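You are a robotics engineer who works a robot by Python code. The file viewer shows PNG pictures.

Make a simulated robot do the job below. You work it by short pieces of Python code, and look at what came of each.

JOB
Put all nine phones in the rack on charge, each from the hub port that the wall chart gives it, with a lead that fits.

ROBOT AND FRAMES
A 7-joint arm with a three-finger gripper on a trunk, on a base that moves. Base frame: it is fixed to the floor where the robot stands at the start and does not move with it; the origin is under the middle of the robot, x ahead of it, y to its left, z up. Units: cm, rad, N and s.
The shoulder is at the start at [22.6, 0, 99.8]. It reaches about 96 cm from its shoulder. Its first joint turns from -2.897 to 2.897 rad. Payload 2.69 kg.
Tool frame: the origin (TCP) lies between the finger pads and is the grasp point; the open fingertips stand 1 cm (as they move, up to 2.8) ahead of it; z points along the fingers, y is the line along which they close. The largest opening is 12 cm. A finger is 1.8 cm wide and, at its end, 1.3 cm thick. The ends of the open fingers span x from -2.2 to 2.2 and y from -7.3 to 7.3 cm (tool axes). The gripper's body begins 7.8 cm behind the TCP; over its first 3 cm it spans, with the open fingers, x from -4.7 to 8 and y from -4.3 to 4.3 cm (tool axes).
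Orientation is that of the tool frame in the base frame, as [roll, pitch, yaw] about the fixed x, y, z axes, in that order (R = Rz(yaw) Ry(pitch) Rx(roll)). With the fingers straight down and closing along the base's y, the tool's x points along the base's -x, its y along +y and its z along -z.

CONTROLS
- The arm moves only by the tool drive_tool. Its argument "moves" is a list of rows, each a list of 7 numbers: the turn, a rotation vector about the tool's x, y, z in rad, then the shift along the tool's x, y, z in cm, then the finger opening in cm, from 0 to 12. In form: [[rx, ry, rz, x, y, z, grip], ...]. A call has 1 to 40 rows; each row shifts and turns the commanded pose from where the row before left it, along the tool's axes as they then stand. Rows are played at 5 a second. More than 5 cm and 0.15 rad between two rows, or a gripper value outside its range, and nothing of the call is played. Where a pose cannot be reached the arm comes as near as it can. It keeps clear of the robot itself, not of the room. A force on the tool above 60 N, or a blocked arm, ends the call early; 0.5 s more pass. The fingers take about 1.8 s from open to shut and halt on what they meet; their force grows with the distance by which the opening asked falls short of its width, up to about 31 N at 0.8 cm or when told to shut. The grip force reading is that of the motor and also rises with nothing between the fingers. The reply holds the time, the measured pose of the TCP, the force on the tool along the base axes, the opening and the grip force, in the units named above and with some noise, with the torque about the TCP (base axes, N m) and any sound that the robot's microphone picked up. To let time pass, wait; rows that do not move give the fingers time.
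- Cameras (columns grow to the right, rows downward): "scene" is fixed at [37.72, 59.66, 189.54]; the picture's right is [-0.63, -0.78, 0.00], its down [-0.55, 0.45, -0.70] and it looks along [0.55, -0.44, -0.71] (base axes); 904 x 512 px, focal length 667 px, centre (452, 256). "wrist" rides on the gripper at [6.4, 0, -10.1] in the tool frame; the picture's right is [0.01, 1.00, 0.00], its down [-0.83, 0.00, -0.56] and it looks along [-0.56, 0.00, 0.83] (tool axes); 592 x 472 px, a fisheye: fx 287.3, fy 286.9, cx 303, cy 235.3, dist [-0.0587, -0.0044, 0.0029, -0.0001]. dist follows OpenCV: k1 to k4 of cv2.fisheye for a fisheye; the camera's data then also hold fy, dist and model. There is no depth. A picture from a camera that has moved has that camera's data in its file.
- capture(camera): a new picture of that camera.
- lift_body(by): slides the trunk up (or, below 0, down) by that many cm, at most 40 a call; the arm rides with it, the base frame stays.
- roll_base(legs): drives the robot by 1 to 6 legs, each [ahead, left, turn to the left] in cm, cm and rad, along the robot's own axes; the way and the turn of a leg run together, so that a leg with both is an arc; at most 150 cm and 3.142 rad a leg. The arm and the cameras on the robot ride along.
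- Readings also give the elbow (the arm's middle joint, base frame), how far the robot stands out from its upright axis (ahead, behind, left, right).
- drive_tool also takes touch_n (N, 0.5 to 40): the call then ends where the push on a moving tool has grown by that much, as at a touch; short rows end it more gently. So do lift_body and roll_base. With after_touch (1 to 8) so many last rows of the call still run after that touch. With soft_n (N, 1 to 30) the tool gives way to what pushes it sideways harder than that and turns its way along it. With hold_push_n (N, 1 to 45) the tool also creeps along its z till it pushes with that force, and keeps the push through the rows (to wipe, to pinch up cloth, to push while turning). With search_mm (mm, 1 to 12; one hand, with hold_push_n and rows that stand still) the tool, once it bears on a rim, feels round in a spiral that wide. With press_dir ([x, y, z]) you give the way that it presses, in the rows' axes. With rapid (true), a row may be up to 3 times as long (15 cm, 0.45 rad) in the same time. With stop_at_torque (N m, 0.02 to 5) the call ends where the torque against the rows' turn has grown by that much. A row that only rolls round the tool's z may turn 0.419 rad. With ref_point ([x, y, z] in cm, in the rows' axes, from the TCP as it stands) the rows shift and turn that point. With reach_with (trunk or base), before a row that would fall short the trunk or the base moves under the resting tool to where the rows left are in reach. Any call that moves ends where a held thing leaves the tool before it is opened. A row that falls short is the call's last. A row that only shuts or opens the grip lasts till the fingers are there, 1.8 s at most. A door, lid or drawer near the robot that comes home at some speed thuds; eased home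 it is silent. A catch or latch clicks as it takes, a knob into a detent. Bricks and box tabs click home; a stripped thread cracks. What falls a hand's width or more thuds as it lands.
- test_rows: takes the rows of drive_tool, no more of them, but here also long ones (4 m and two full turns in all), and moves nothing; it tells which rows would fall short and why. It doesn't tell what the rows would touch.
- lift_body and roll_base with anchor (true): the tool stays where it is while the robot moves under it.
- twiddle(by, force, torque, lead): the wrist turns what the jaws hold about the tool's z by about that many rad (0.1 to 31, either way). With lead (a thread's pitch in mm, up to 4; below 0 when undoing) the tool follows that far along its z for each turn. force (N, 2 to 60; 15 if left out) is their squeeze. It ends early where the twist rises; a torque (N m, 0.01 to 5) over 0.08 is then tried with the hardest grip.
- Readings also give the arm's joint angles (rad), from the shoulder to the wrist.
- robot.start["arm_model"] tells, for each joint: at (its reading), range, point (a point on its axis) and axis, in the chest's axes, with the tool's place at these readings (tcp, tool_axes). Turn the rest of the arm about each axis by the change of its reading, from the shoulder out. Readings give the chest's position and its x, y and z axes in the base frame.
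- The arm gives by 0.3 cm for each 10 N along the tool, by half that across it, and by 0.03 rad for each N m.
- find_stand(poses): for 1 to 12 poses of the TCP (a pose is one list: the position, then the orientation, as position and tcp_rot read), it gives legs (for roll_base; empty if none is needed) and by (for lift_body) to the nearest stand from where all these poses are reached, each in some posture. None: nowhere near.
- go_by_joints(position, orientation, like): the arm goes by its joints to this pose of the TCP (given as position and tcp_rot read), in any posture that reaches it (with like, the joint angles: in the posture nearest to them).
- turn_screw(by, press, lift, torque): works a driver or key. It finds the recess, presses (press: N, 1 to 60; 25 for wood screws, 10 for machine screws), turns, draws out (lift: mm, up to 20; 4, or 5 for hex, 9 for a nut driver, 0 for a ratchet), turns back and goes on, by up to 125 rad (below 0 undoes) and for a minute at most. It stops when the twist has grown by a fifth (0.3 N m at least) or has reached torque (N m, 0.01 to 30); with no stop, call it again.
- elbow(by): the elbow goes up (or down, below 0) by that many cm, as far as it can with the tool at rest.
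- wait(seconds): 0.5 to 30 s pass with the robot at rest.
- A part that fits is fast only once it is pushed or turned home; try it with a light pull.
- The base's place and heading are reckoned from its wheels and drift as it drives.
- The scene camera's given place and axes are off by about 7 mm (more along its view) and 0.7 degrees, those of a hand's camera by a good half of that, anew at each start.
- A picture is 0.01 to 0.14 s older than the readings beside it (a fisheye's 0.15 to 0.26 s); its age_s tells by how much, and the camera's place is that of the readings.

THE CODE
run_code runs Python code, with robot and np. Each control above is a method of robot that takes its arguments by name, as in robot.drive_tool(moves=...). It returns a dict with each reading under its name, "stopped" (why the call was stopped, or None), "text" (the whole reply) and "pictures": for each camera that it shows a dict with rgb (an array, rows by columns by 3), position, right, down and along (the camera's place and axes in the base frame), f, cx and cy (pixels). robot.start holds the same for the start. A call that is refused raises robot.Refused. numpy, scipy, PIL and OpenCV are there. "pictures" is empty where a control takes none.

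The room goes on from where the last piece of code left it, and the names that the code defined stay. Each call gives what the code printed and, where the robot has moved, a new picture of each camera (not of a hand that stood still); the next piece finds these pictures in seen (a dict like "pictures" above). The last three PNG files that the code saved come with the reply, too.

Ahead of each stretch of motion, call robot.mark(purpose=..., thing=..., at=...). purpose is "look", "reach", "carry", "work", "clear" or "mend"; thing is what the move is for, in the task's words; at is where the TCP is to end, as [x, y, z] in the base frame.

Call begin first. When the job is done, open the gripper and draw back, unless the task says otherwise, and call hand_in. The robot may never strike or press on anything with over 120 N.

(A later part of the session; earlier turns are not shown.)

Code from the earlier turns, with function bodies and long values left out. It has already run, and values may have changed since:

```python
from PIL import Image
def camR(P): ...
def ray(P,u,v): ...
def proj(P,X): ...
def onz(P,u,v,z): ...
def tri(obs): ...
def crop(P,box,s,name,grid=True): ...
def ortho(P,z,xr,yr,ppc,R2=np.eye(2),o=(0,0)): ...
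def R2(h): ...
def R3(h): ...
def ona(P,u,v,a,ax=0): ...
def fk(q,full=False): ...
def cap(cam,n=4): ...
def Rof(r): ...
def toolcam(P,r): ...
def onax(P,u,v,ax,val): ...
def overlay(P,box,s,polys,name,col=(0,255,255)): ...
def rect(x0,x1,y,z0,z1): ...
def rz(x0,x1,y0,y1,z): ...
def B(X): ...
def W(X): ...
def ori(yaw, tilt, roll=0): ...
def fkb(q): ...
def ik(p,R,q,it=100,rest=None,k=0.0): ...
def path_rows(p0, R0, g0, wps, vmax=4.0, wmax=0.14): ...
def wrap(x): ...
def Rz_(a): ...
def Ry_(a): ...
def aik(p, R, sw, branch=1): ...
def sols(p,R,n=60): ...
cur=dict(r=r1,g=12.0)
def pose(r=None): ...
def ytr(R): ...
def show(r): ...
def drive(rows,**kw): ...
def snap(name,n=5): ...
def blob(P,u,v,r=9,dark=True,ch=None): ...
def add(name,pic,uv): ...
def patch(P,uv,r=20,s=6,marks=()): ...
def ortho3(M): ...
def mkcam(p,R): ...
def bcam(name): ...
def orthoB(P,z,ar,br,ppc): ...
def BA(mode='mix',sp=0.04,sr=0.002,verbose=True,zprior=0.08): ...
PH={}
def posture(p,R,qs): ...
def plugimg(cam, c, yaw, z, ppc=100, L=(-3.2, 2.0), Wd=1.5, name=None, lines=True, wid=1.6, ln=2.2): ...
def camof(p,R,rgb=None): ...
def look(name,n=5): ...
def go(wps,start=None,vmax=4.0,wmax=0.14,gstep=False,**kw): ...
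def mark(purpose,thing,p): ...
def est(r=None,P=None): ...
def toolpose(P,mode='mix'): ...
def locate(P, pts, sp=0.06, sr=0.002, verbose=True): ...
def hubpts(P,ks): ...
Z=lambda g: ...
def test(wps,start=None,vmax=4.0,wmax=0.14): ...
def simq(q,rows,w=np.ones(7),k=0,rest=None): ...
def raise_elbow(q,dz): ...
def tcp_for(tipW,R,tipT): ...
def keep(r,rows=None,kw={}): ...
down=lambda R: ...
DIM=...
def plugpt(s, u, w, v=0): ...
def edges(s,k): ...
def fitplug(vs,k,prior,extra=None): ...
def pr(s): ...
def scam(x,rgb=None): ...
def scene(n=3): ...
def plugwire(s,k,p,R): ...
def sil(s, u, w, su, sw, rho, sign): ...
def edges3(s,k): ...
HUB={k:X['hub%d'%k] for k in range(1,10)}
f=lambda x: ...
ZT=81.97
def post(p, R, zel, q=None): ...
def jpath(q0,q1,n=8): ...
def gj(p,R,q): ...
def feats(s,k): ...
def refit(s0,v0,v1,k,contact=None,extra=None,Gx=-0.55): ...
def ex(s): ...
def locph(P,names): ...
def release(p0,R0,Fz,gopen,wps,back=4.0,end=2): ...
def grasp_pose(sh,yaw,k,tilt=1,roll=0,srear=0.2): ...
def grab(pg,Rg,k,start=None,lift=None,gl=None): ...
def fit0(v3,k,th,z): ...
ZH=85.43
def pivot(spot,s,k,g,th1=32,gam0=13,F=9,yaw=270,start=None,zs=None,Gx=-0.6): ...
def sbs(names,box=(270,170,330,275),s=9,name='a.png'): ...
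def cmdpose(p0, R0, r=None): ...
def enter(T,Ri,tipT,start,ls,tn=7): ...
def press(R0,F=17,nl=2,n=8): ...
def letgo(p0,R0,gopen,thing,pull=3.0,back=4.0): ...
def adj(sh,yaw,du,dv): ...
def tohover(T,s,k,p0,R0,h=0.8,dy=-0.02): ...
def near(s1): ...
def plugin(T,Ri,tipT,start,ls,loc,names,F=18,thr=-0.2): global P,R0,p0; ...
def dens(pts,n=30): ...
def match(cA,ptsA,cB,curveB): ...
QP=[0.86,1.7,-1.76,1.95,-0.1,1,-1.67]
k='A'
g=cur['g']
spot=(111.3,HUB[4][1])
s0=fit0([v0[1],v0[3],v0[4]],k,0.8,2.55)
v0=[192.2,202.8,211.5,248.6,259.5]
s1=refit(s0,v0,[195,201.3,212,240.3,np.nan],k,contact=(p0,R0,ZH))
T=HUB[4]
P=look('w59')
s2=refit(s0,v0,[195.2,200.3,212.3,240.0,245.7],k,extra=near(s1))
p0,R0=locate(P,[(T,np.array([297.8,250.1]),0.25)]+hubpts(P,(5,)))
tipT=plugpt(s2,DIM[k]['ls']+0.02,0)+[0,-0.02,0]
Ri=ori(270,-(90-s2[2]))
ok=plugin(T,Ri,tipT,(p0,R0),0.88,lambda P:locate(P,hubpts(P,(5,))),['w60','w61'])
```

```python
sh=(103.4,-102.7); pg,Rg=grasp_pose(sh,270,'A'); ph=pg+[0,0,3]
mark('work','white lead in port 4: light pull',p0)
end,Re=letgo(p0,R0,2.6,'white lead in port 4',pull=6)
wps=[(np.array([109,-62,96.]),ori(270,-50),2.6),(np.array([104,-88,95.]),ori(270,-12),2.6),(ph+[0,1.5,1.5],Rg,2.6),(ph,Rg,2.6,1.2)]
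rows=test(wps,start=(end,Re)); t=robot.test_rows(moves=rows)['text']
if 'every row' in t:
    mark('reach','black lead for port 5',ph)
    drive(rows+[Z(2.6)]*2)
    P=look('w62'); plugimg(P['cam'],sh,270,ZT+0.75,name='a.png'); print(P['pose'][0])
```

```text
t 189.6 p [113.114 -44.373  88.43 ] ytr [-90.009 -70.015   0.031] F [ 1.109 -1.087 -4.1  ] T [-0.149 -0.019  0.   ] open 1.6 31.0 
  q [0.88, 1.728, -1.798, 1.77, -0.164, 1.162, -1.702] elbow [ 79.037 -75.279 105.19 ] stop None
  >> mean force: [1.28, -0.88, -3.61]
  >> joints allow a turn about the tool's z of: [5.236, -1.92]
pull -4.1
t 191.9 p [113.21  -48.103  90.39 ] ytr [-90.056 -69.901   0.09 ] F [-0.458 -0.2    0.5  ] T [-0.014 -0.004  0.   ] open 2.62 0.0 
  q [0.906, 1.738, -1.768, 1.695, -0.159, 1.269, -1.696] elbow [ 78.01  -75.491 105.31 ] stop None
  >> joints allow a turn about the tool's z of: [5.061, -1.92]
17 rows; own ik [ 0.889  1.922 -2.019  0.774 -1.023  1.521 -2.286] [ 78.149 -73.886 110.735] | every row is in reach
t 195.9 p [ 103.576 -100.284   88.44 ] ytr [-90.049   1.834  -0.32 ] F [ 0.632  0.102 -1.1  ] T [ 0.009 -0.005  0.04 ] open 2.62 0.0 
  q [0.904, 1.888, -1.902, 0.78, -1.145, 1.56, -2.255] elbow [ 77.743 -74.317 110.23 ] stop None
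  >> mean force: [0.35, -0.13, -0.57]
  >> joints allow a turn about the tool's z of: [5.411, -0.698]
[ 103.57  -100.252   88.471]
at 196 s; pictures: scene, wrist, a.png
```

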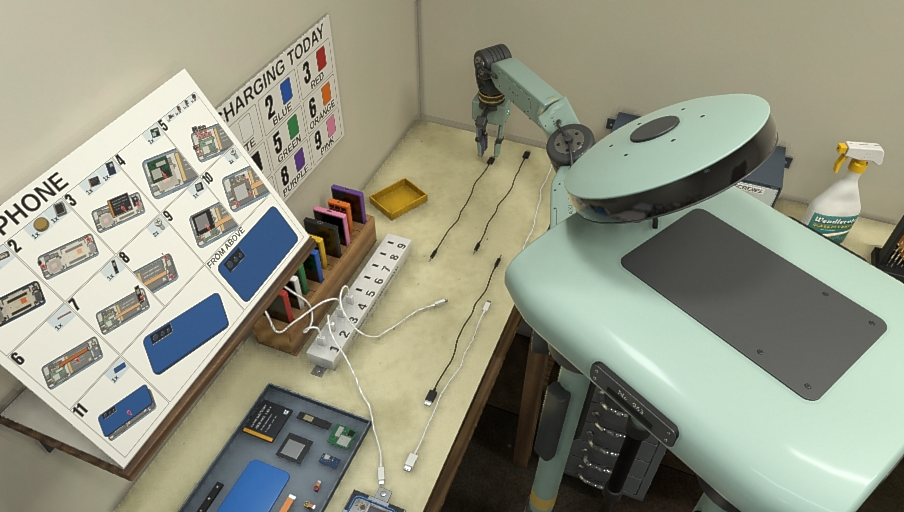

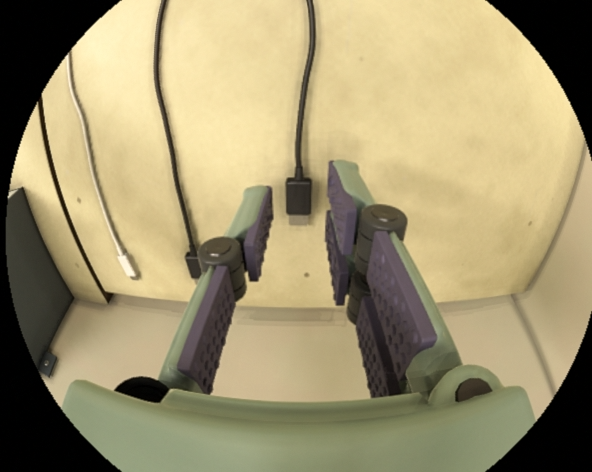

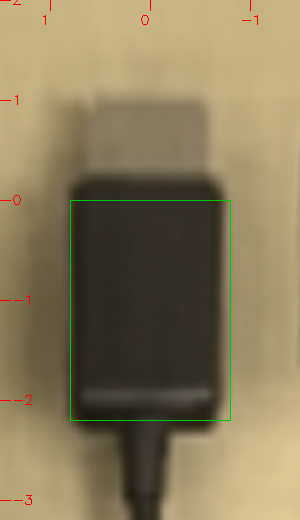

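```python
def carry_hub(port,sh,yaw,thing,n1,n2,via):
    global P,p0,R0,g,spot,pg,Rg
    k='A'; pg,Rg=grasp_pose(sh,yaw,k,tilt=1,srear=0.15)
    mark('reach',thing,pg)
    r=grab(pg,Rg,k,start=P['pose']); g=cur['g']
    P=look(n1); p0,R0=P['pose']
    if not 1.5<r['opening']<1.7: print('bad grip'); sbs([n1]); return
    spot=(111.3,HUB[port][1]); Rq=ori(270,-77); tipT=plugpt([-2.4,2.54,1],0.9,0)
    pq=tcp_for(np.array([*spot,ZH+3]),Rq,tipT); qq=post(pq,Rq,108,QP)
    wps=[(pg+[0,0.5,3],Rg,g,1.5),(pg+[0,8,14],ori(270,-12),g)]+[(np.array(v[0],float),v[1],g) for v in via]
    rows,_=path_rows(p0,R0,g,wps); t=robot.test_rows(moves=rows)['text']; print(t)
    if 'every row' not in t: return
    mark('carry',thing,pq)
    r=drive(rows)
    if r['stopped']: return
    gj(pq,Rq,qq)
    P=look(n2); sbs([n1,n2]); print(P['pose'][0])
carry_hub(5,adj(sh,270,0.23,0.04),270,'black lead to hub port 5','w63','w64',[((104,-70,104.),ori(270,-42))])
```

```text
t 198.6 p [ 103.43 -100.42   84.86] ytr [-89.58    1.031  -0.023] F [0.583 0.015 2.1  ] T [ 0.015 -0.055  0.   ] open 1.58 10.6 
  q [0.922, 1.841, -1.908, 0.81, -1.159, 1.511, -2.255] elbow [ 77.347 -74.794 108.47 ] stop None
  >> mean force: [0.48, 0.25, 1.48]
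  >> joints allow a turn about the tool's z of: [5.411, -0.698]
every row is in reach
t 201.5 p [104.337 -70.061 104.15 ] ytr [-90.205 -42.17   -0.195] F [ 0.113 -0.409 -0.1  ] T [ 0.039 -0.033 -0.01 ] open 1.58 10.8 
  q [1.119, 1.99, -1.522, 1.328, -0.433, 1.852, -1.667] elbow [ 70.479 -73.47  115.08 ] stop None
  >> joints allow a turn about the tool's z of: [4.712, -1.571]
t 203.0 p [111.315 -47.756  92.15 ] ytr [-90.007 -76.948   0.072] F [-1.328  0.292  0.5  ] T [ 0.001  0.022 -0.02 ] open 1.58 10.3 
  q [0.953, 1.74, -1.794, 1.744, -0.035, 1.285, -1.766] elbow [ 76.428 -75.687 105.8  ] stop None
[111.278 -47.659  92.219]
at 204 s; pictures: scene, wrist, a.png
```

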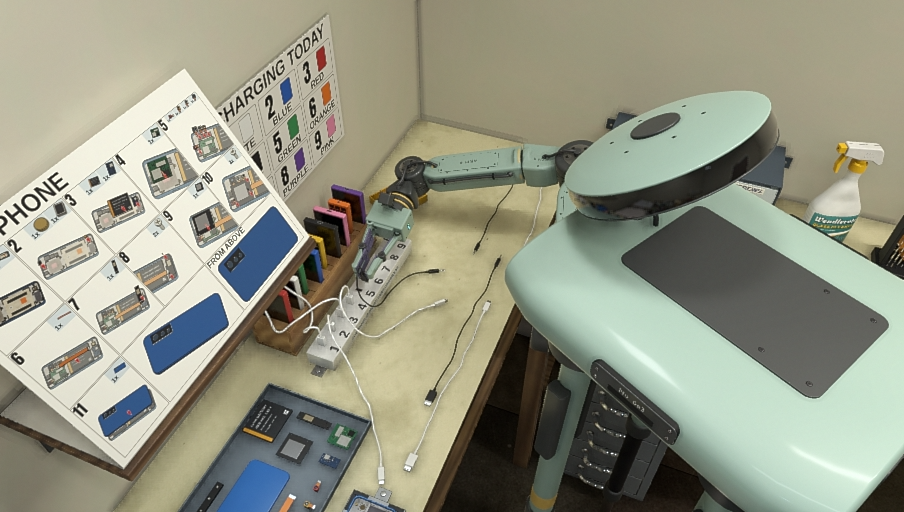

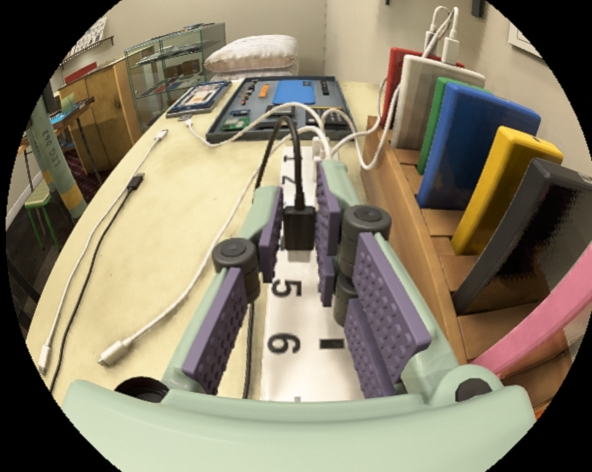

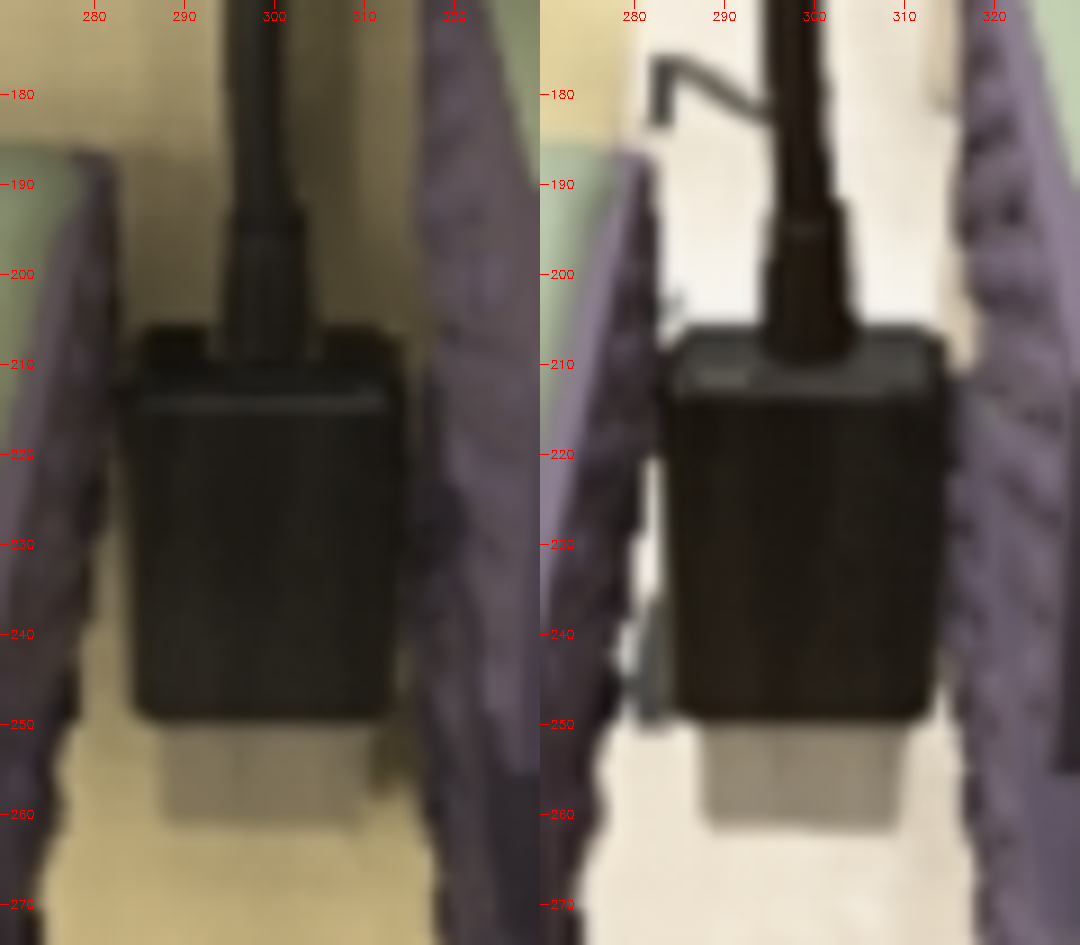

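```python
k='A'; v0=[195,205.5,213.8,250.0,261.9]; s0=fit0([v0[1],v0[3],v0[4]],k,0.8,2.5)
p0,R0=locate(P,hubpts(P,(6,)))
mark('work','black lead for port 5: stand the plug up in the grip',tcp_for(np.array([*spot,ZH]),ori(270,-69),plugpt(s0,0.9,0)))
r=pivot(spot,s0,k,g,th1=21,F=9,zs=ZH,Gx=-0.6,start=(p0,R0))
P=look('w65'); p0,R0=locate(P,hubpts(P,(7,))); sbs(['w64','w65'])
```

```text
plug0 [-2.506  2.498  0.774] [ 0.209 -0.154 -0.093 -0.045 -0.038]
locate d [-0.104  0.012 -0.005] [ 0.006  0.035 -0.009] px [-0.078 -0.009] 
  pose [111.173 -47.642  92.214] [-89.93  -76.966   0.02 ]
t 205.0 p [111.446 -47.829  89.68 ] ytr [-90.007 -76.891   0.073] F [0.246 0.435 0.3  ] T [0.014 0.004 0.   ] open 1.58 10.9 
  q [0.942, 1.698, -1.822, 1.728, -0.073, 1.279, -1.787] elbow [ 76.897 -75.712 104.33 ] stop None
  >> joints allow a turn about the tool's z of: [5.236, -1.92]
t 207.7 p [111.281 -48.161  89.42 ] ytr [-90.102 -69.558   0.152] F [-0.7  1.2 10.8] T [ 0.289 -0.037  0.02 ] open 1.58 10.8 
  q [0.942, 1.77, -1.819, 1.747, -0.134, 1.248, -1.752] elbow [ 76.704 -75.728 106.79 ] stop None
  >> mean force: [-0.98, 2.15, 9.88]
  >> joints allow a turn about the tool's z of: [5.061, -1.92]
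locate d [-0.041 -0.007 -0.006] [ 0.     0.01  -0.014] px [-0.031  0.007] 
  pose [111.292 -48.139  89.375] [-90.079 -69.489   0.116]
at 208 s; pictures: scene, wrist, a.png
```

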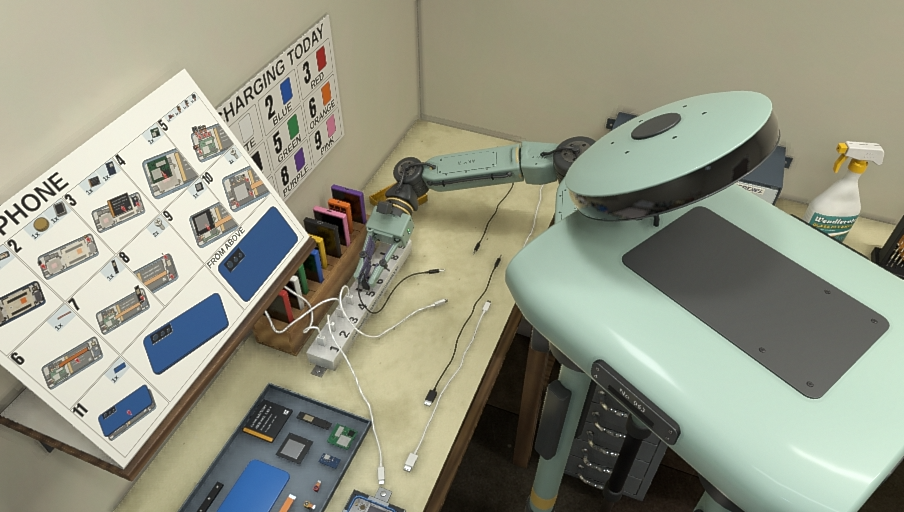

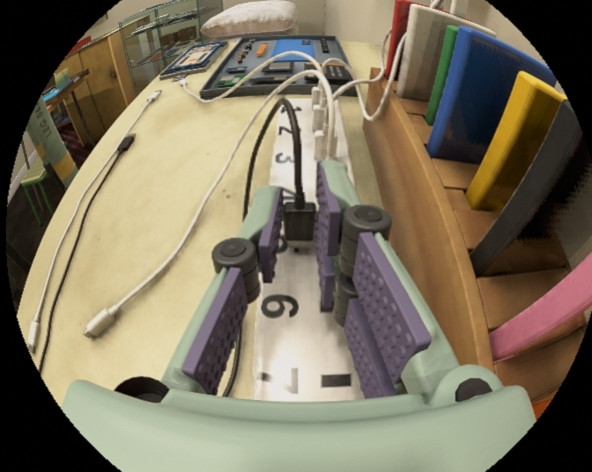

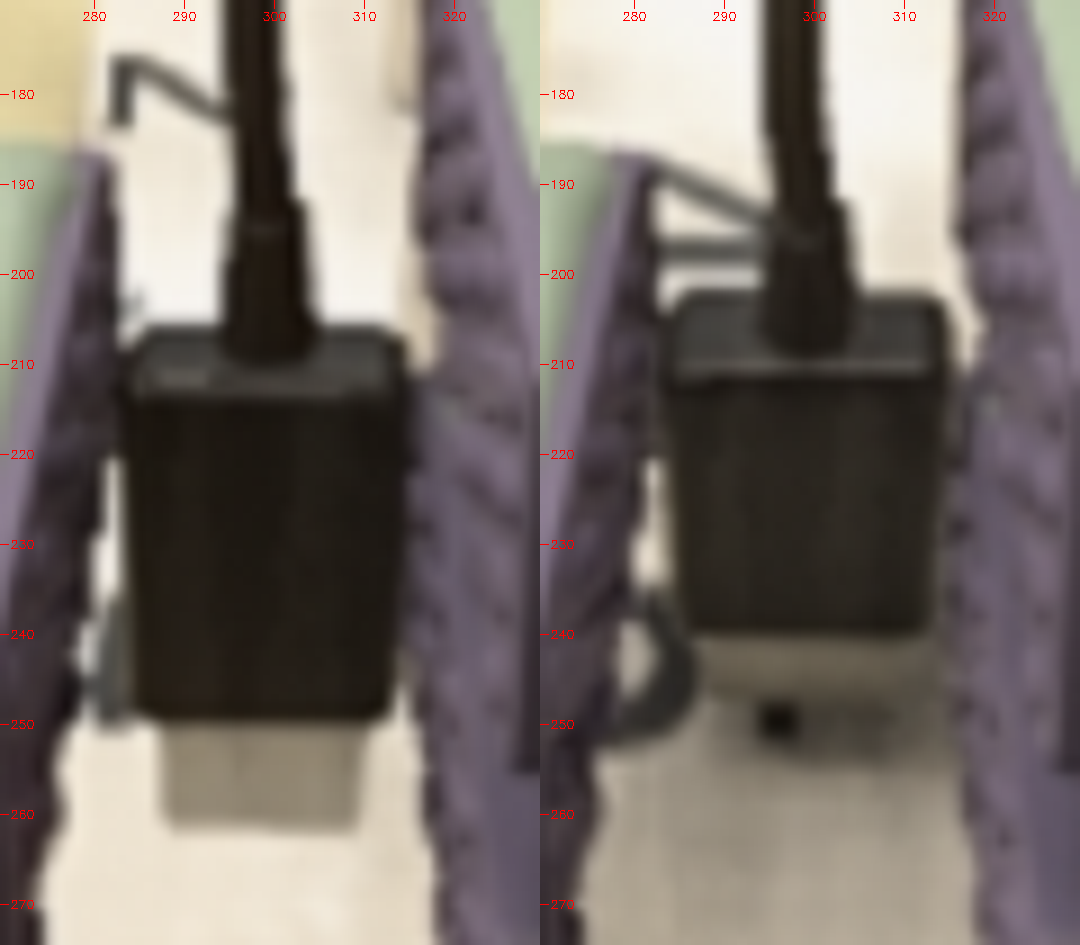

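```python
s1=refit(s0,v0,[196.5,201.8,np.nan,240.4,247.3],k,contact=(p0,R0,ZH),Gx=-0.6)
T=HUB[5]
mark('carry','black lead to hub port 5',tcp_for(T,ori(270,-70),plugpt(s1,0.9,0)))
tipT,Ri=tohover(T,s1,k,p0,R0)
P=look('w66'); p0,R0=P['pose']; print(p0+R0@tipT-T, proj(P['cam'],T)); sbs(['w65','w66'],(270,180,330,285))
```

```text
plug [-2.167  3.065 19.68 ] res [ 1.428 -1.326 -0.966  1.104  1.139 -0.245 -0.69 ] slip [ 0.228  0.    -0.049] corner above shoulder 0.1 off axis 0.38
t 209.2 p [113.304 -48.364  90.4  ] ytr [-90.135 -70.016  -0.09 ] F [-0.197 -0.348 -0.4  ] T [-0.036 -0.003  0.   ] open 1.58 10.7 
  q [0.899, 1.759, -1.799, 1.682, -0.127, 1.274, -1.728] elbow [ 78.453 -75.052 106.41 ] stop None
  >> mean force: [0.46, 0.05, -0.01]
  >> joints allow a turn about the tool's z of: [5.061, -1.92]
[ 0.167 -0.177  0.96 ] [296.287 251.091]
at 209 s; pictures: scene, wrist, a.png
```

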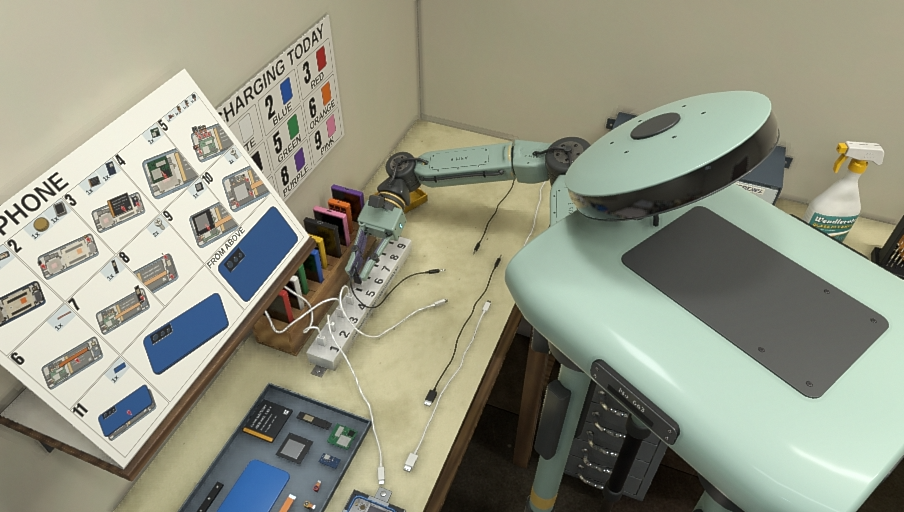

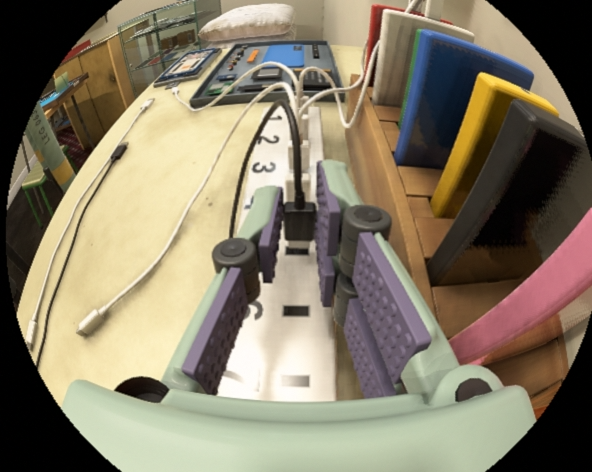

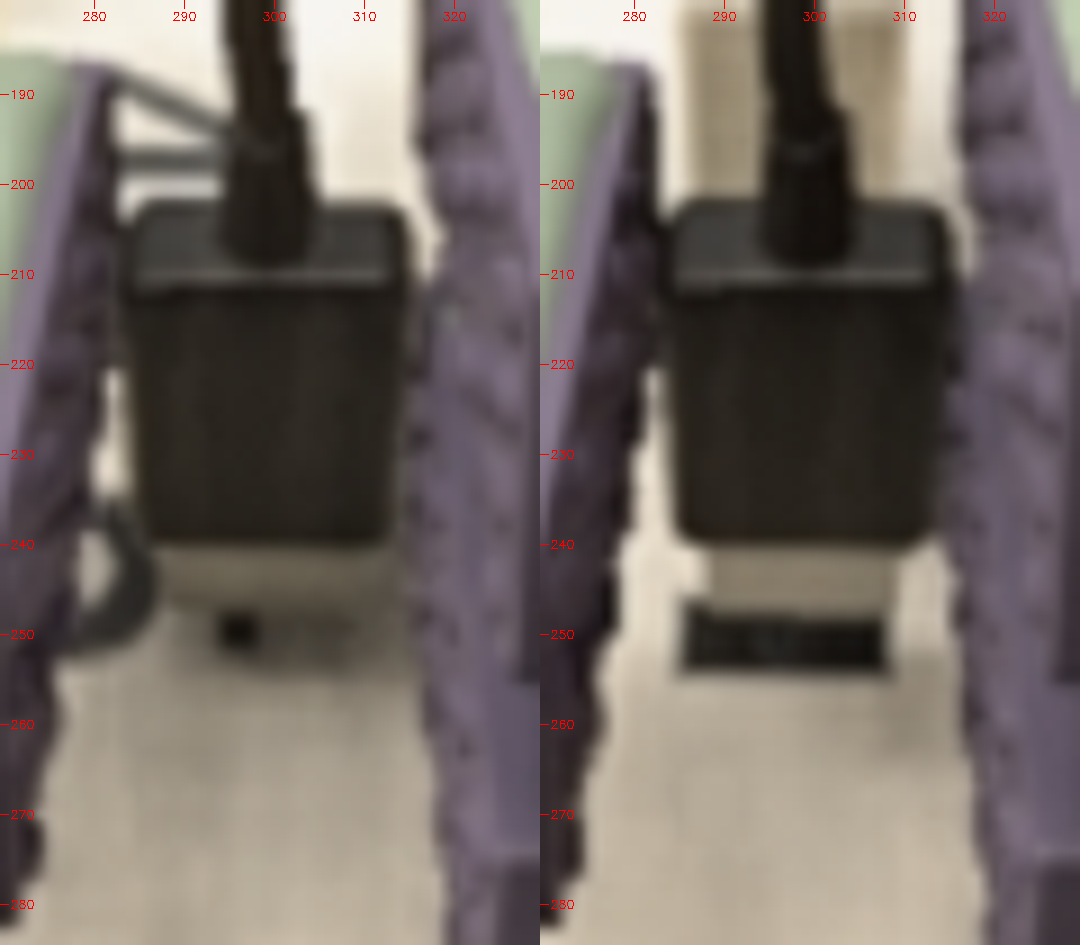

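```python
s2=refit(s0,v0,[196.5,201.6,np.nan,240.3,247.9],k,extra=near(s1),Gx=-0.6)
p0,R0=locate(P,[(T,np.array([296.6,250.5]),0.25)]+hubpts(P,(6,)))
tipT=plugpt(s2,DIM[k]['ls']+0.02,0)+[0,-0.02,0]; Ri=ori(270,-(90-s2[2])); print(p0+R0@tipT-T)
mark('work','black lead into hub port 5',tcp_for(T-[0,0,0.88],Ri,tipT))
ok=plugin(T,Ri,tipT,(p0,R0),0.88,lambda P:locate(P,hubpts(P,(6,))),['w67','w68']); print(ok)
```

```text
plug [-2.182  3.064 19.002] res [ 0.808 -0.936 -0.008  0.296  1.103 -0.146 -0.135  0.293] slip [ 0.221  0.    -0.029] corner above shoulder 0.11 off axis 0.38
locate d [-0.01  -0.023 -0.02 ] [-0.011  0.003  0.028] px [-0.126  0.051  0.102 -0.019] 
  pose [113.26  -48.31   90.351] [-90.072 -70.01   -0.12 ]
[ 0.156 -0.218  0.926]
t 211.9 p [113.006 -48.057  89.19 ] ytr [-89.991 -70.875   0.143] F [ 1.847  0.219 -1.7  ] T [-0.015 -0.026 -0.05 ] open 1.58 10.8 
  q [0.901, 1.738, -1.819, 1.691, -0.131, 1.26, -1.754] elbow [ 78.143 -75.337 105.85 ] stop stopped in row 11: the force on the tool changed by as much as was asked; the commanded pose now lies on the row's line, as far along as the tool got
  >> joints allow a turn about the tool's z of: [5.236, -1.92]
  >> stopped in row 11: the force on the tool changed by as much as was asked; the commanded pose now lies on the row's line, as far along as the tool got
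locate d [ 0.017 -0.055 -0.021] [-0.01  -0.004  0.002] px [0.014 0.047] 
  pose [113.013 -48.041  89.197] [-90.066 -70.845   0.203]
tip [-0.069  0.109 -0.198]
False
at 212 s; pictures: scene, wrist, a.png
```

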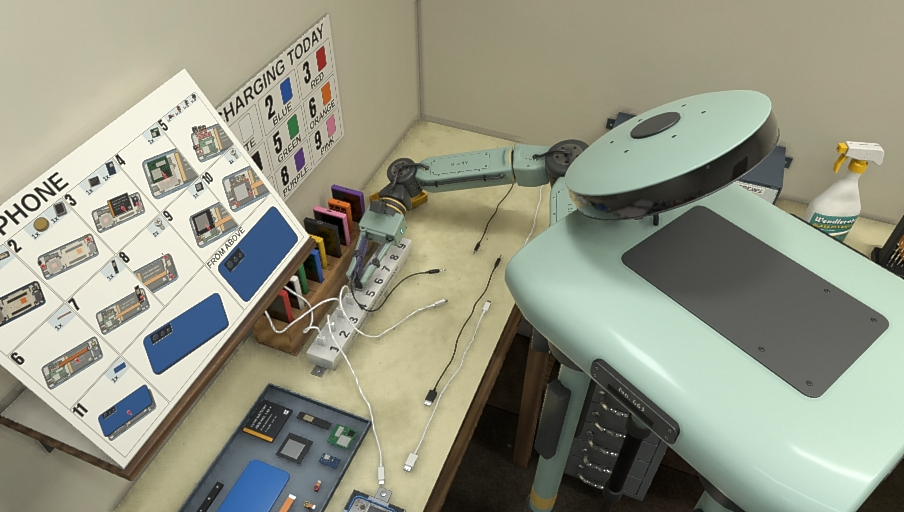

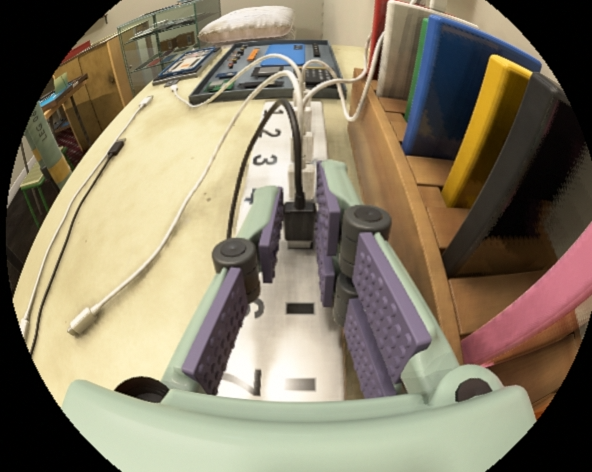

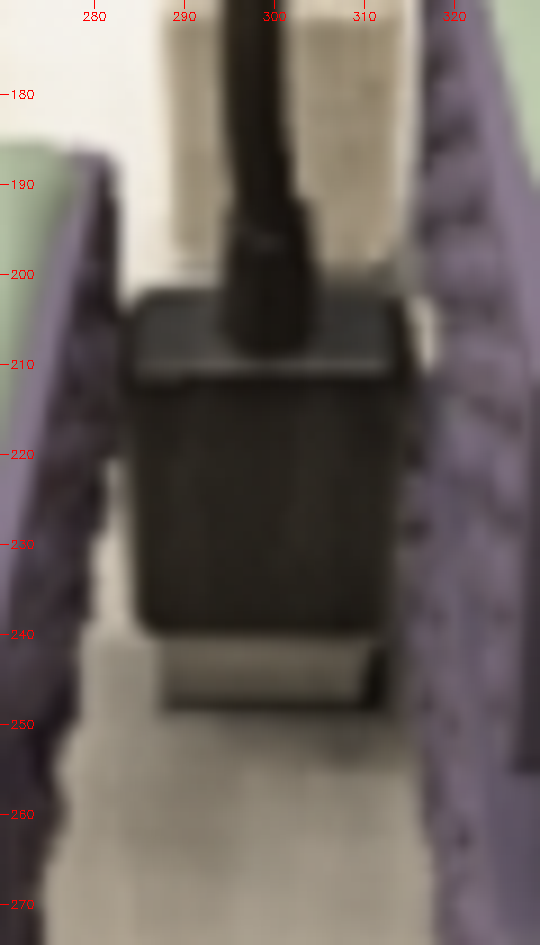

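```python
g=cur['g']
r=go([(p0+[0.07,-0.09,0.03],Ri,g,0.06),(p0+[0.07,-0.09,-0.9],Ri,g,0.12)],start=(p0,R0),touch_n=8,wmax=0.03)
P=look('w68'); p0,R0=locate(P,hubpts(P,(6,))); print(p0+R0@tipT-T); sbs(['w67','w68'])
```

```text
t 214.2 p [113.169 -48.195  89.02 ] ytr [-89.832 -71.505   0.065] F [-1.764  0.538  0.1  ] T [0.023 0.021 0.02 ] open 1.58 11.1 
  q [0.897, 1.724, -1.82, 1.681, -0.133, 1.269, -1.756] elbow [ 78.648 -75.542 105.3  ] stop stopped in row 9: the force on the tool changed by as much as was asked; the commanded pose now lies on the row's line, as far along as the tool got
  >> joints allow a turn about the tool's z of: [5.236, -1.92]
  >> stopped in row 9: the force on the tool changed by as much as was asked; the commanded pose now lies on the row's line, as far along as the tool got
locate d [-0.031 -0.015 -0.006] [-0.003  0.007 -0.003] px [-0.025  0.013] 
  pose [113.094 -48.113  88.985] [-89.928 -71.532   0.068]
[-0.003  0.085 -0.383]
at 214 s; pictures: scene, wrist, a.png
```

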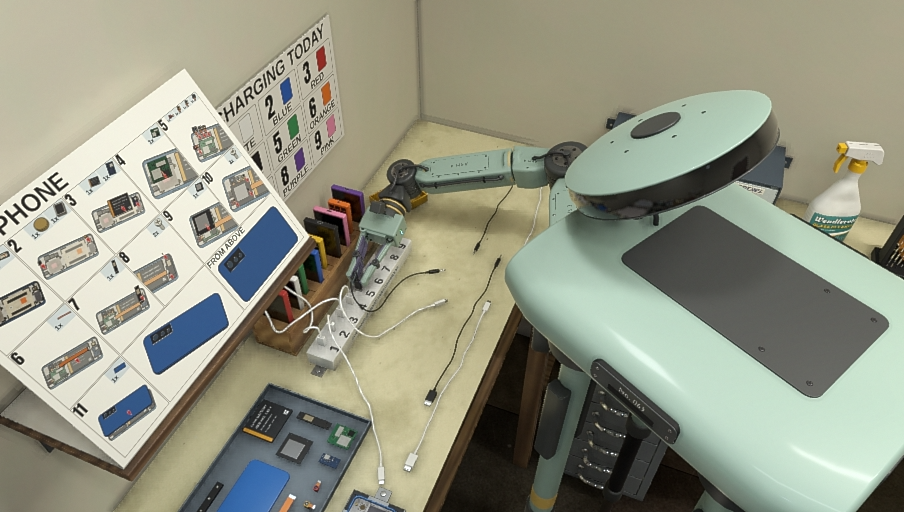

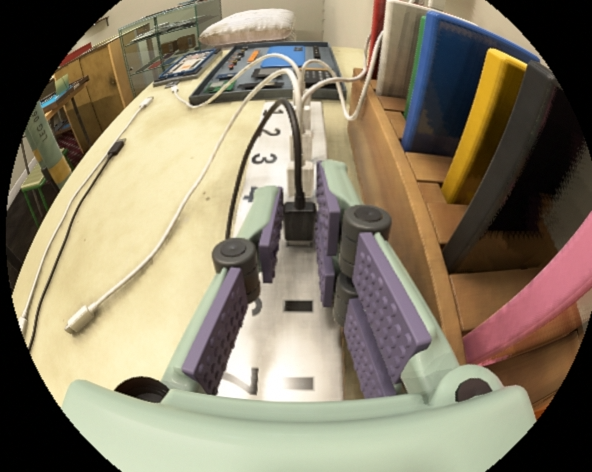

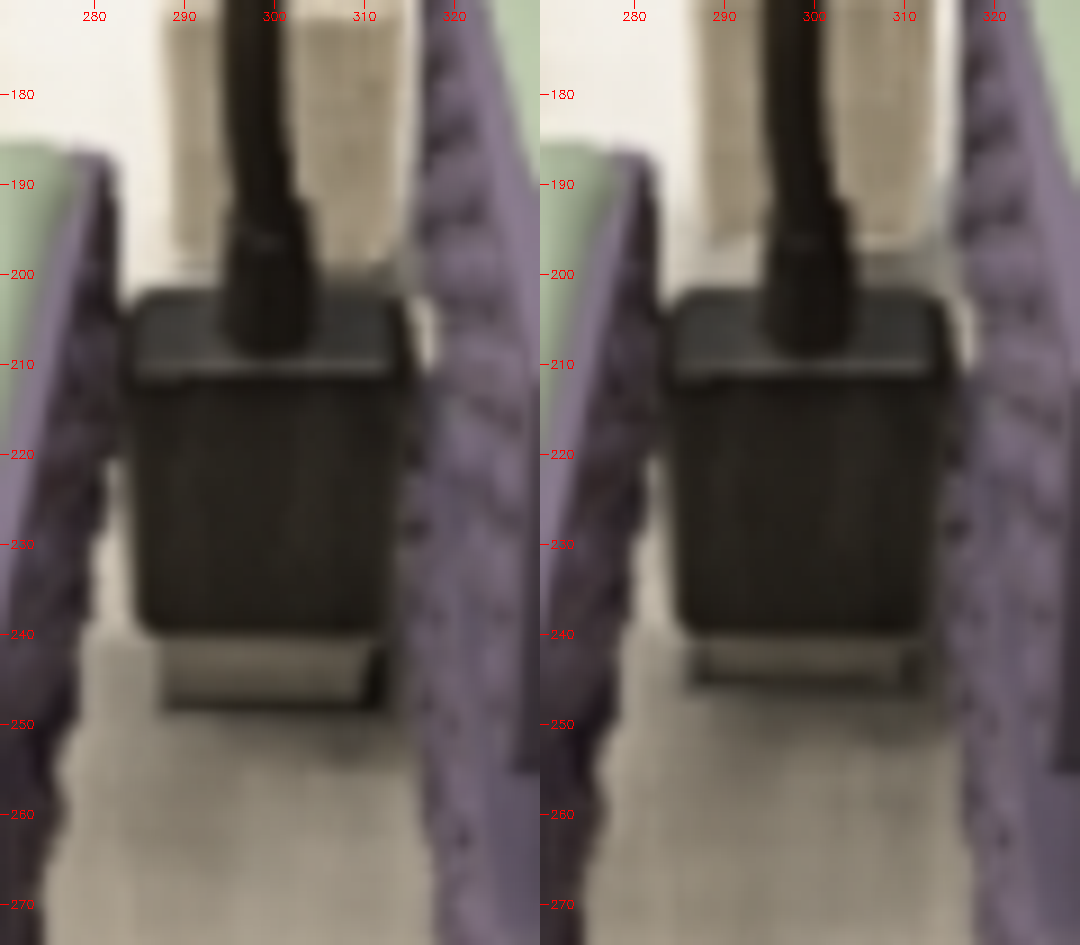

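```python
r=press(R0,18)
P=look('w69'); p0,R0=locate(P,hubpts(P,(6,))); print(p0+R0@tipT-T)
S=scene(); Image.fromarray(ortho(S,ZT+0.4,(84,112),(-76,-36),30)).save('a.png')
```

```text
t 217.2 p [113.131 -48.243  88.39 ] ytr [-89.985 -71.965   0.188] F [-0.208 -0.571 17.6  ] T [ 0.34  -0.008  0.01 ] open 1.58 30.9 
  q [0.895, 1.705, -1.824, 1.676, -0.143, 1.269, -1.759] elbow [ 78.674 -75.556 104.63 ] stop None
  >> mean force: [0.09, -0.01, 14.61]
  >> joints allow a turn about the tool's z of: [5.236, -1.92]
  >> heard: snap
locate d [-0.009 -0.018 -0.008] [-0.002  0.002 -0.001] px [-0.007  0.016] 
  pose [113.077 -48.125  88.354] [-89.968 -71.949   0.144]
[-0.013  0.1   -0.997]
at 217 s; pictures: scene, wrist, a.png
```

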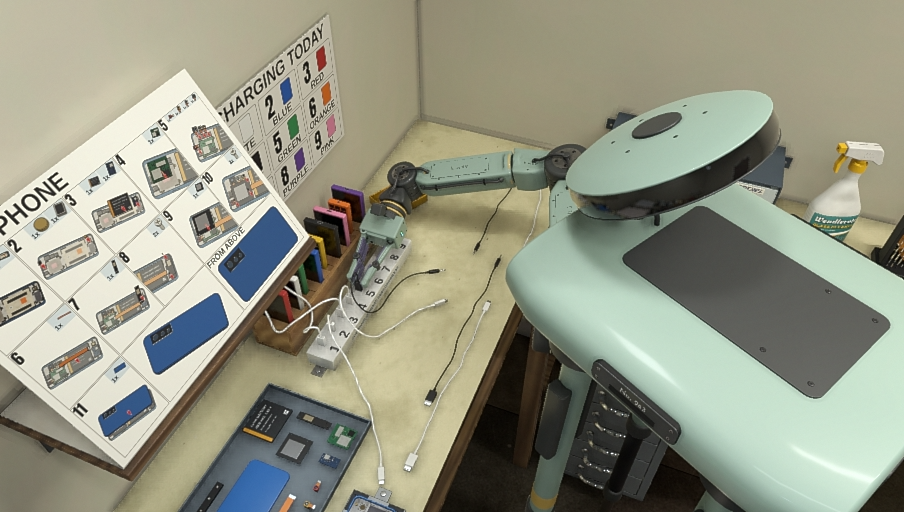

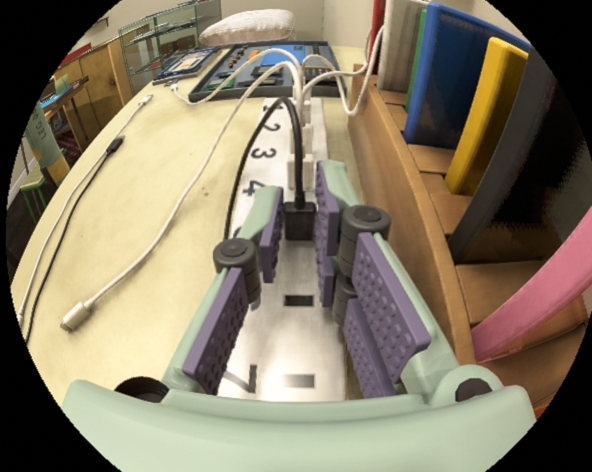

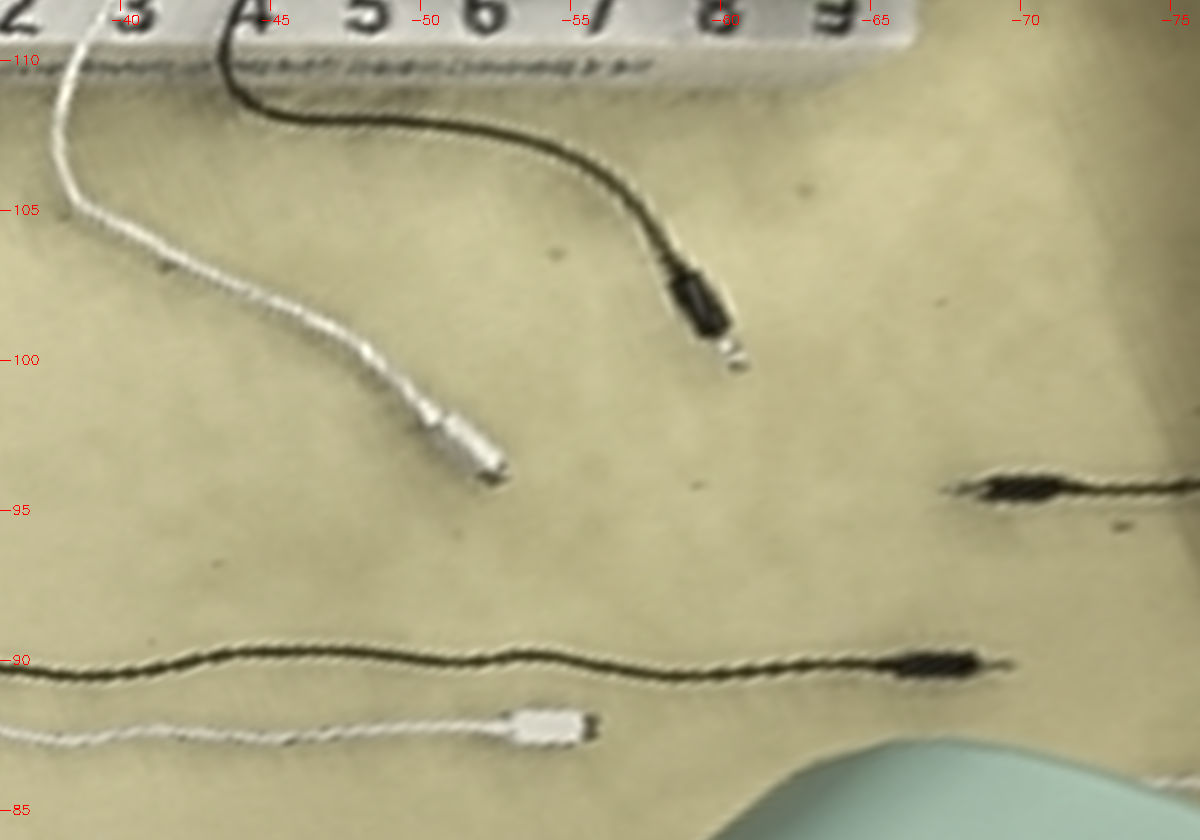

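```python
k='B'; sh=(100.85,-59.9); yaw=209.3
pg,Rg=grasp_pose(sh,yaw,k,tilt=3); ph=pg+[0,0,3]
end=p0-4*R0[:,2]+[0,0,0.6]
qe=ik(end,R0,cur['r']['joint angles'])[0]
wps=[(np.array([108,-56,95.]),ori(250,-42),2.2),(ph+[0.5,0,2],ori(yaw+4,0),2),(ph,Rg,2,1.2)]
rows,_=path_rows(end,R0,2.6,wps); qs=simq(qe,rows); print(len(rows),qs[-1],fkb(qs[-1])[2][3])
sB=np.array([-2.45,2.38,3]); tB=plugpt(sB,1.3,0)
for yw in (180,170,160,150):
    Ri=ori(yw,-87); pt=tcp_for(PH['green']+[0,0,0.7],Ri,tB)
    w2=[(pg,Rg,1),(pg+[0,0,8],Rg,1),(np.array([108,-50,102.]),ori((yw+yaw)/2,-45),1),(pt+[-4,0,1.5],Ri,1),(pt,Ri,1),(pt-[0,0,2.2],Ri,1)]
    r2,_=path_rows(ph,Rg,1,w2); q2=np.array(simq(qs[-1],r2)); print(yw,q2[-1],fkb(q2[-1])[2][3],'min',q2.min(0),'max',q2.max(0))
```

```text
14 [ 0.85   2.766 -2.113  2.138 -0.468  0.895 -0.556] [ 75.201 -54.541 132.599]
180 [ 1.427  3.795 -1.231  2.547  3.156  1.153 -2.535] [ 80.391 -20.491 127.638] min [ 0.786  2.703 -2.318  2.081 -0.549  0.82  -2.609] max [ 1.445  3.795 -1.231  2.665  3.156  1.153 -0.487]
170 [ 1.168  4.196 -1.431  2.514  3.309  0.865 -2.183] [ 75.948  -9.618 117.119] min [ 0.786  2.703 -2.322  2.081 -0.549  0.726 -2.229] max [ 1.43   4.196 -1.431  2.656  3.309  1.005 -0.487]
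160 [ 1.05   4.519 -1.537  2.442  3.239  0.51  -1.825] [ 72.275  -5.228 106.56 ] min [ 0.786  2.703 -2.34   2.081 -0.549  0.481 -1.976] max [ 1.38   4.519 -1.537  2.633  3.239  1.005 -0.487]
150 [ 1.011  4.648 -1.577  2.338  3.023  0.192 -1.512] [ 70.843  -4.563 102.118] min [ 0.78   2.703 -2.351  2.081 -0.549  0.174 -1.773] max [ 1.321  4.648 -1.577  2.6    3.023  1.005 -0.487]
at 217 s; pictures: none, as the robot has not moved
```

```python
QF=[0.442,1.913,-1.489,2.487,-2.744,1.494,1.784]
for yw in (180,170,160,150):
    Ri=ori(yw,-87); pt=tcp_for(PH['green']+[0,0,0.7],Ri,tB)
    for ze in (100,112):
        q=post(pt,Ri,ze,QF); print(yw,ze,q,fkb(q)[2][3],np.linalg.norm(fkb(q)[0]-pt).round(2))
for ze in (100,108,115):
    q=post(ph,Rg,ze,[1.2,1.7,-1.2,2.1,-1.2,1.3,-0.5]); print(q,fkb(q)[2][3])
rows,_=path_rows(p0,R0,2.6,[(end,R0,2.6)]+wps); print(robot.test_rows(moves=rows)['text'])
for yw in (170,160):
    Ri=ori(yw,-87); pt=tcp_for(PH['green']+[0,0,0.7],Ri,tB)
    w2=[(pg,Rg,1),(pg+[0,0,8],Rg,1),(np.array([108,-50,102.]),ori((yw+yaw)/2,-45),1),(pt+[-4,0,1.5],Ri,1),(pt,Ri,1),(pt-[0,0,2.2],Ri,1)]
    r2,_=path_rows(ph,Rg,1,w2); print(len(rows+r2),robot.test_rows(moves=(rows+r2)[:40])['text'])
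```

```text
180 100 [ 0.704  2.062 -1.596  2.544 -2.862  1.271  1.988] [ 83.538 -69.165 116.676] 1.84
180 112 [ 0.704  2.062 -1.596  2.544 -2.862  1.271  1.988] [ 83.538 -69.165 116.676] 1.84
170 100 [ 0.532  1.918 -1.563  2.509 -2.862  1.598  1.846] [ 89.262 -68.045 112.052] 0.0
170 112 [ 0.532  1.918 -1.563  2.509 -2.862  1.598  1.846] [ 89.262 -68.045 112.052] 0.0
160 100 [ 0.363  1.804 -1.544  2.437 -2.859  1.889  1.757] [ 94.325 -65.163 108.203] 0.0
160 112 [ 0.363  1.933 -1.591  2.437 -2.774  1.848  1.885] [ 93.47  -64.167 112.474] 0.0
150 100 [ 0.206  2.026 -1.666  2.334 -2.612  2.007  2.013] [ 95.946 -59.284 115.292] 0.0
150 112 [ 0.206  2.026 -1.666  2.334 -2.612  2.007  2.013] [ 95.946 -59.284 115.292] 0.0
[ 0.984  1.539 -1.225  2.138 -1.399  1.931  0.155] [ 75.196 -76.275  99.812]
[ 1.054  1.78  -1.357  2.138 -1.274  1.686  0.095] [ 72.822 -75.647 107.992]
[ 1.091  2.003 -1.47   2.138 -1.151  1.475  0.016] [ 71.655 -73.25  115.168]
every row is in reach
35 would fall short: row 28, 29, 30, 31, 32, 35 (row 28: joint 4 at its end (1 is at the shoulder); short by 1.2 cm and 0.07 rad; another posture of the arm reaches the last pose; with reach_with the robot looks for a place from which the rows are in reach)
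36 would fall short: row 28, 29, 30, 31, 32, 33, 36 (row 28: joint 4 at its end (1 is at the shoulder); short by 1.3 cm and 0.087 rad; another posture of the arm reaches the last pose; with reach_with the robot looks for a place from which the rows are in reach)
at 217 s; pictures: scene, wrist
```

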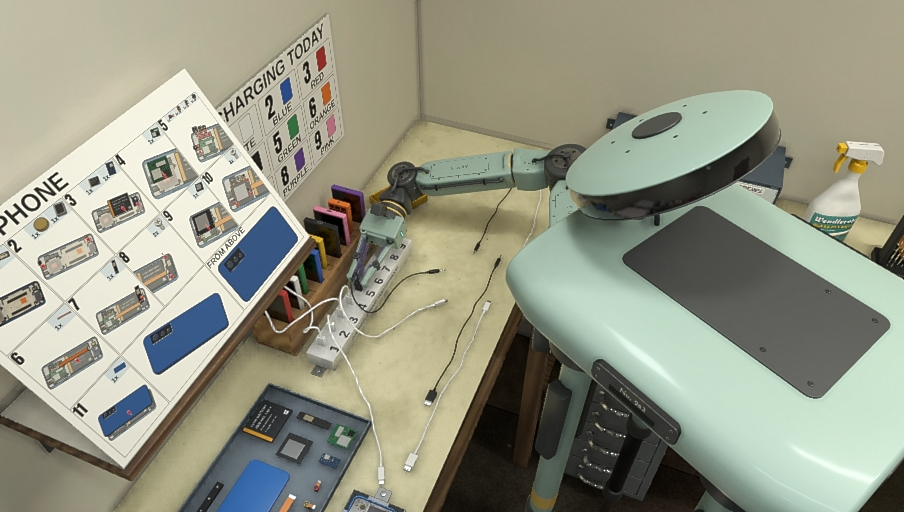

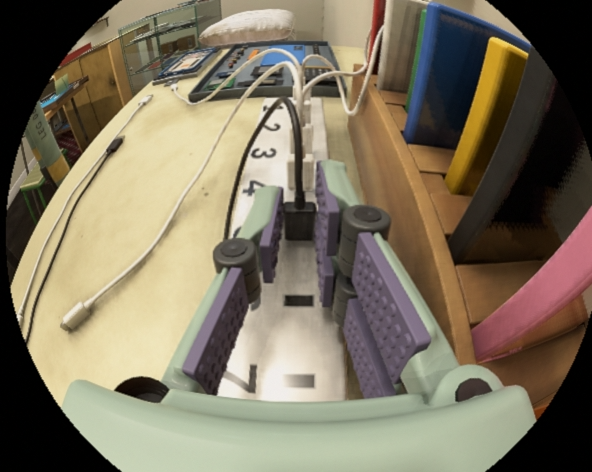

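```python
pg,Rg=grasp_pose(sh,yaw,k,tilt=1); ph=pg+[0,0,3]
mark('work','black lead in port 5: light pull',p0)
end,Re=letgo(p0,R0,2.6,'black lead in port 5',pull=5)
wps=[(np.array([108,-56,95.]),ori(250,-42),2.2),(ph+[0.5,0,2],ori(yaw+4,-2),2),(ph,Rg,2,1.2)]
rows=test(wps,start=(end,Re)); t=robot.test_rows(moves=rows)['text']
if 'every row' in t:
    mark('reach','barrel end of the port 5 lead',ph)
    drive(rows+[Z(2)]*2)
    P=look('w70'); plugimg(P['cam'],sh,yaw,ZT+0.4,name='a.png',wid=0.8,ln=2.3); print(P['pose'][0])
```

```text
t 218.2 p [113.129 -48.184  88.43 ] ytr [-90.061 -70.99    0.067] F [ 2.783  1.872 -2.4  ] T [-0.024 -0.124 -0.05 ] open 1.58 31.0 
  q [0.901, 1.716, -1.819, 1.688, -0.152, 1.258, -1.749] elbow [ 78.177 -75.459 105.09 ] stop None
  >> mean force: [1.28, 2.14, -2.67]
  >> joints allow a turn about the tool's z of: [5.236, -1.92]
pull -2.4
t 219.7 p [113.044 -52.031  90.44 ] ytr [-89.907 -70.875  -0.105] F [-0.125  0.186 -0.5  ] T [0.027 0.008 0.03 ] open 2.59 0.1 
  q [0.916, 1.74, -1.801, 1.595, -0.133, 1.377, -1.751] elbow [ 77.562 -75.146 105.81 ] stop None
  >> joints allow a turn about the tool's z of: [5.236, -1.92]
14 rows; own ik [ 1.133  2.164 -1.545  2.154 -1.048  1.294 -0.071] [ 70.493 -70.584 119.982] | every row is in reach
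t 223.8 p [103.115 -58.776  87.75 ] ytr [-150.867    1.662    0.664] F [0.371 0.25  0.9  ] T [ 0.004 -0.014 -0.01 ] open 2.08 0.1 
  q [1.096, 1.89, -1.408, 2.154, -1.225, 1.557, 0.056] elbow [ 71.453 -74.895 111.71 ] stop None
  >> mean force: [0.46, -0.19, -0.27]
  >> joints allow a turn about the tool's z of: [2.967, -3.142]
[103.108 -58.776  87.764]
at 224 s; pictures: scene, wrist, a.png
```

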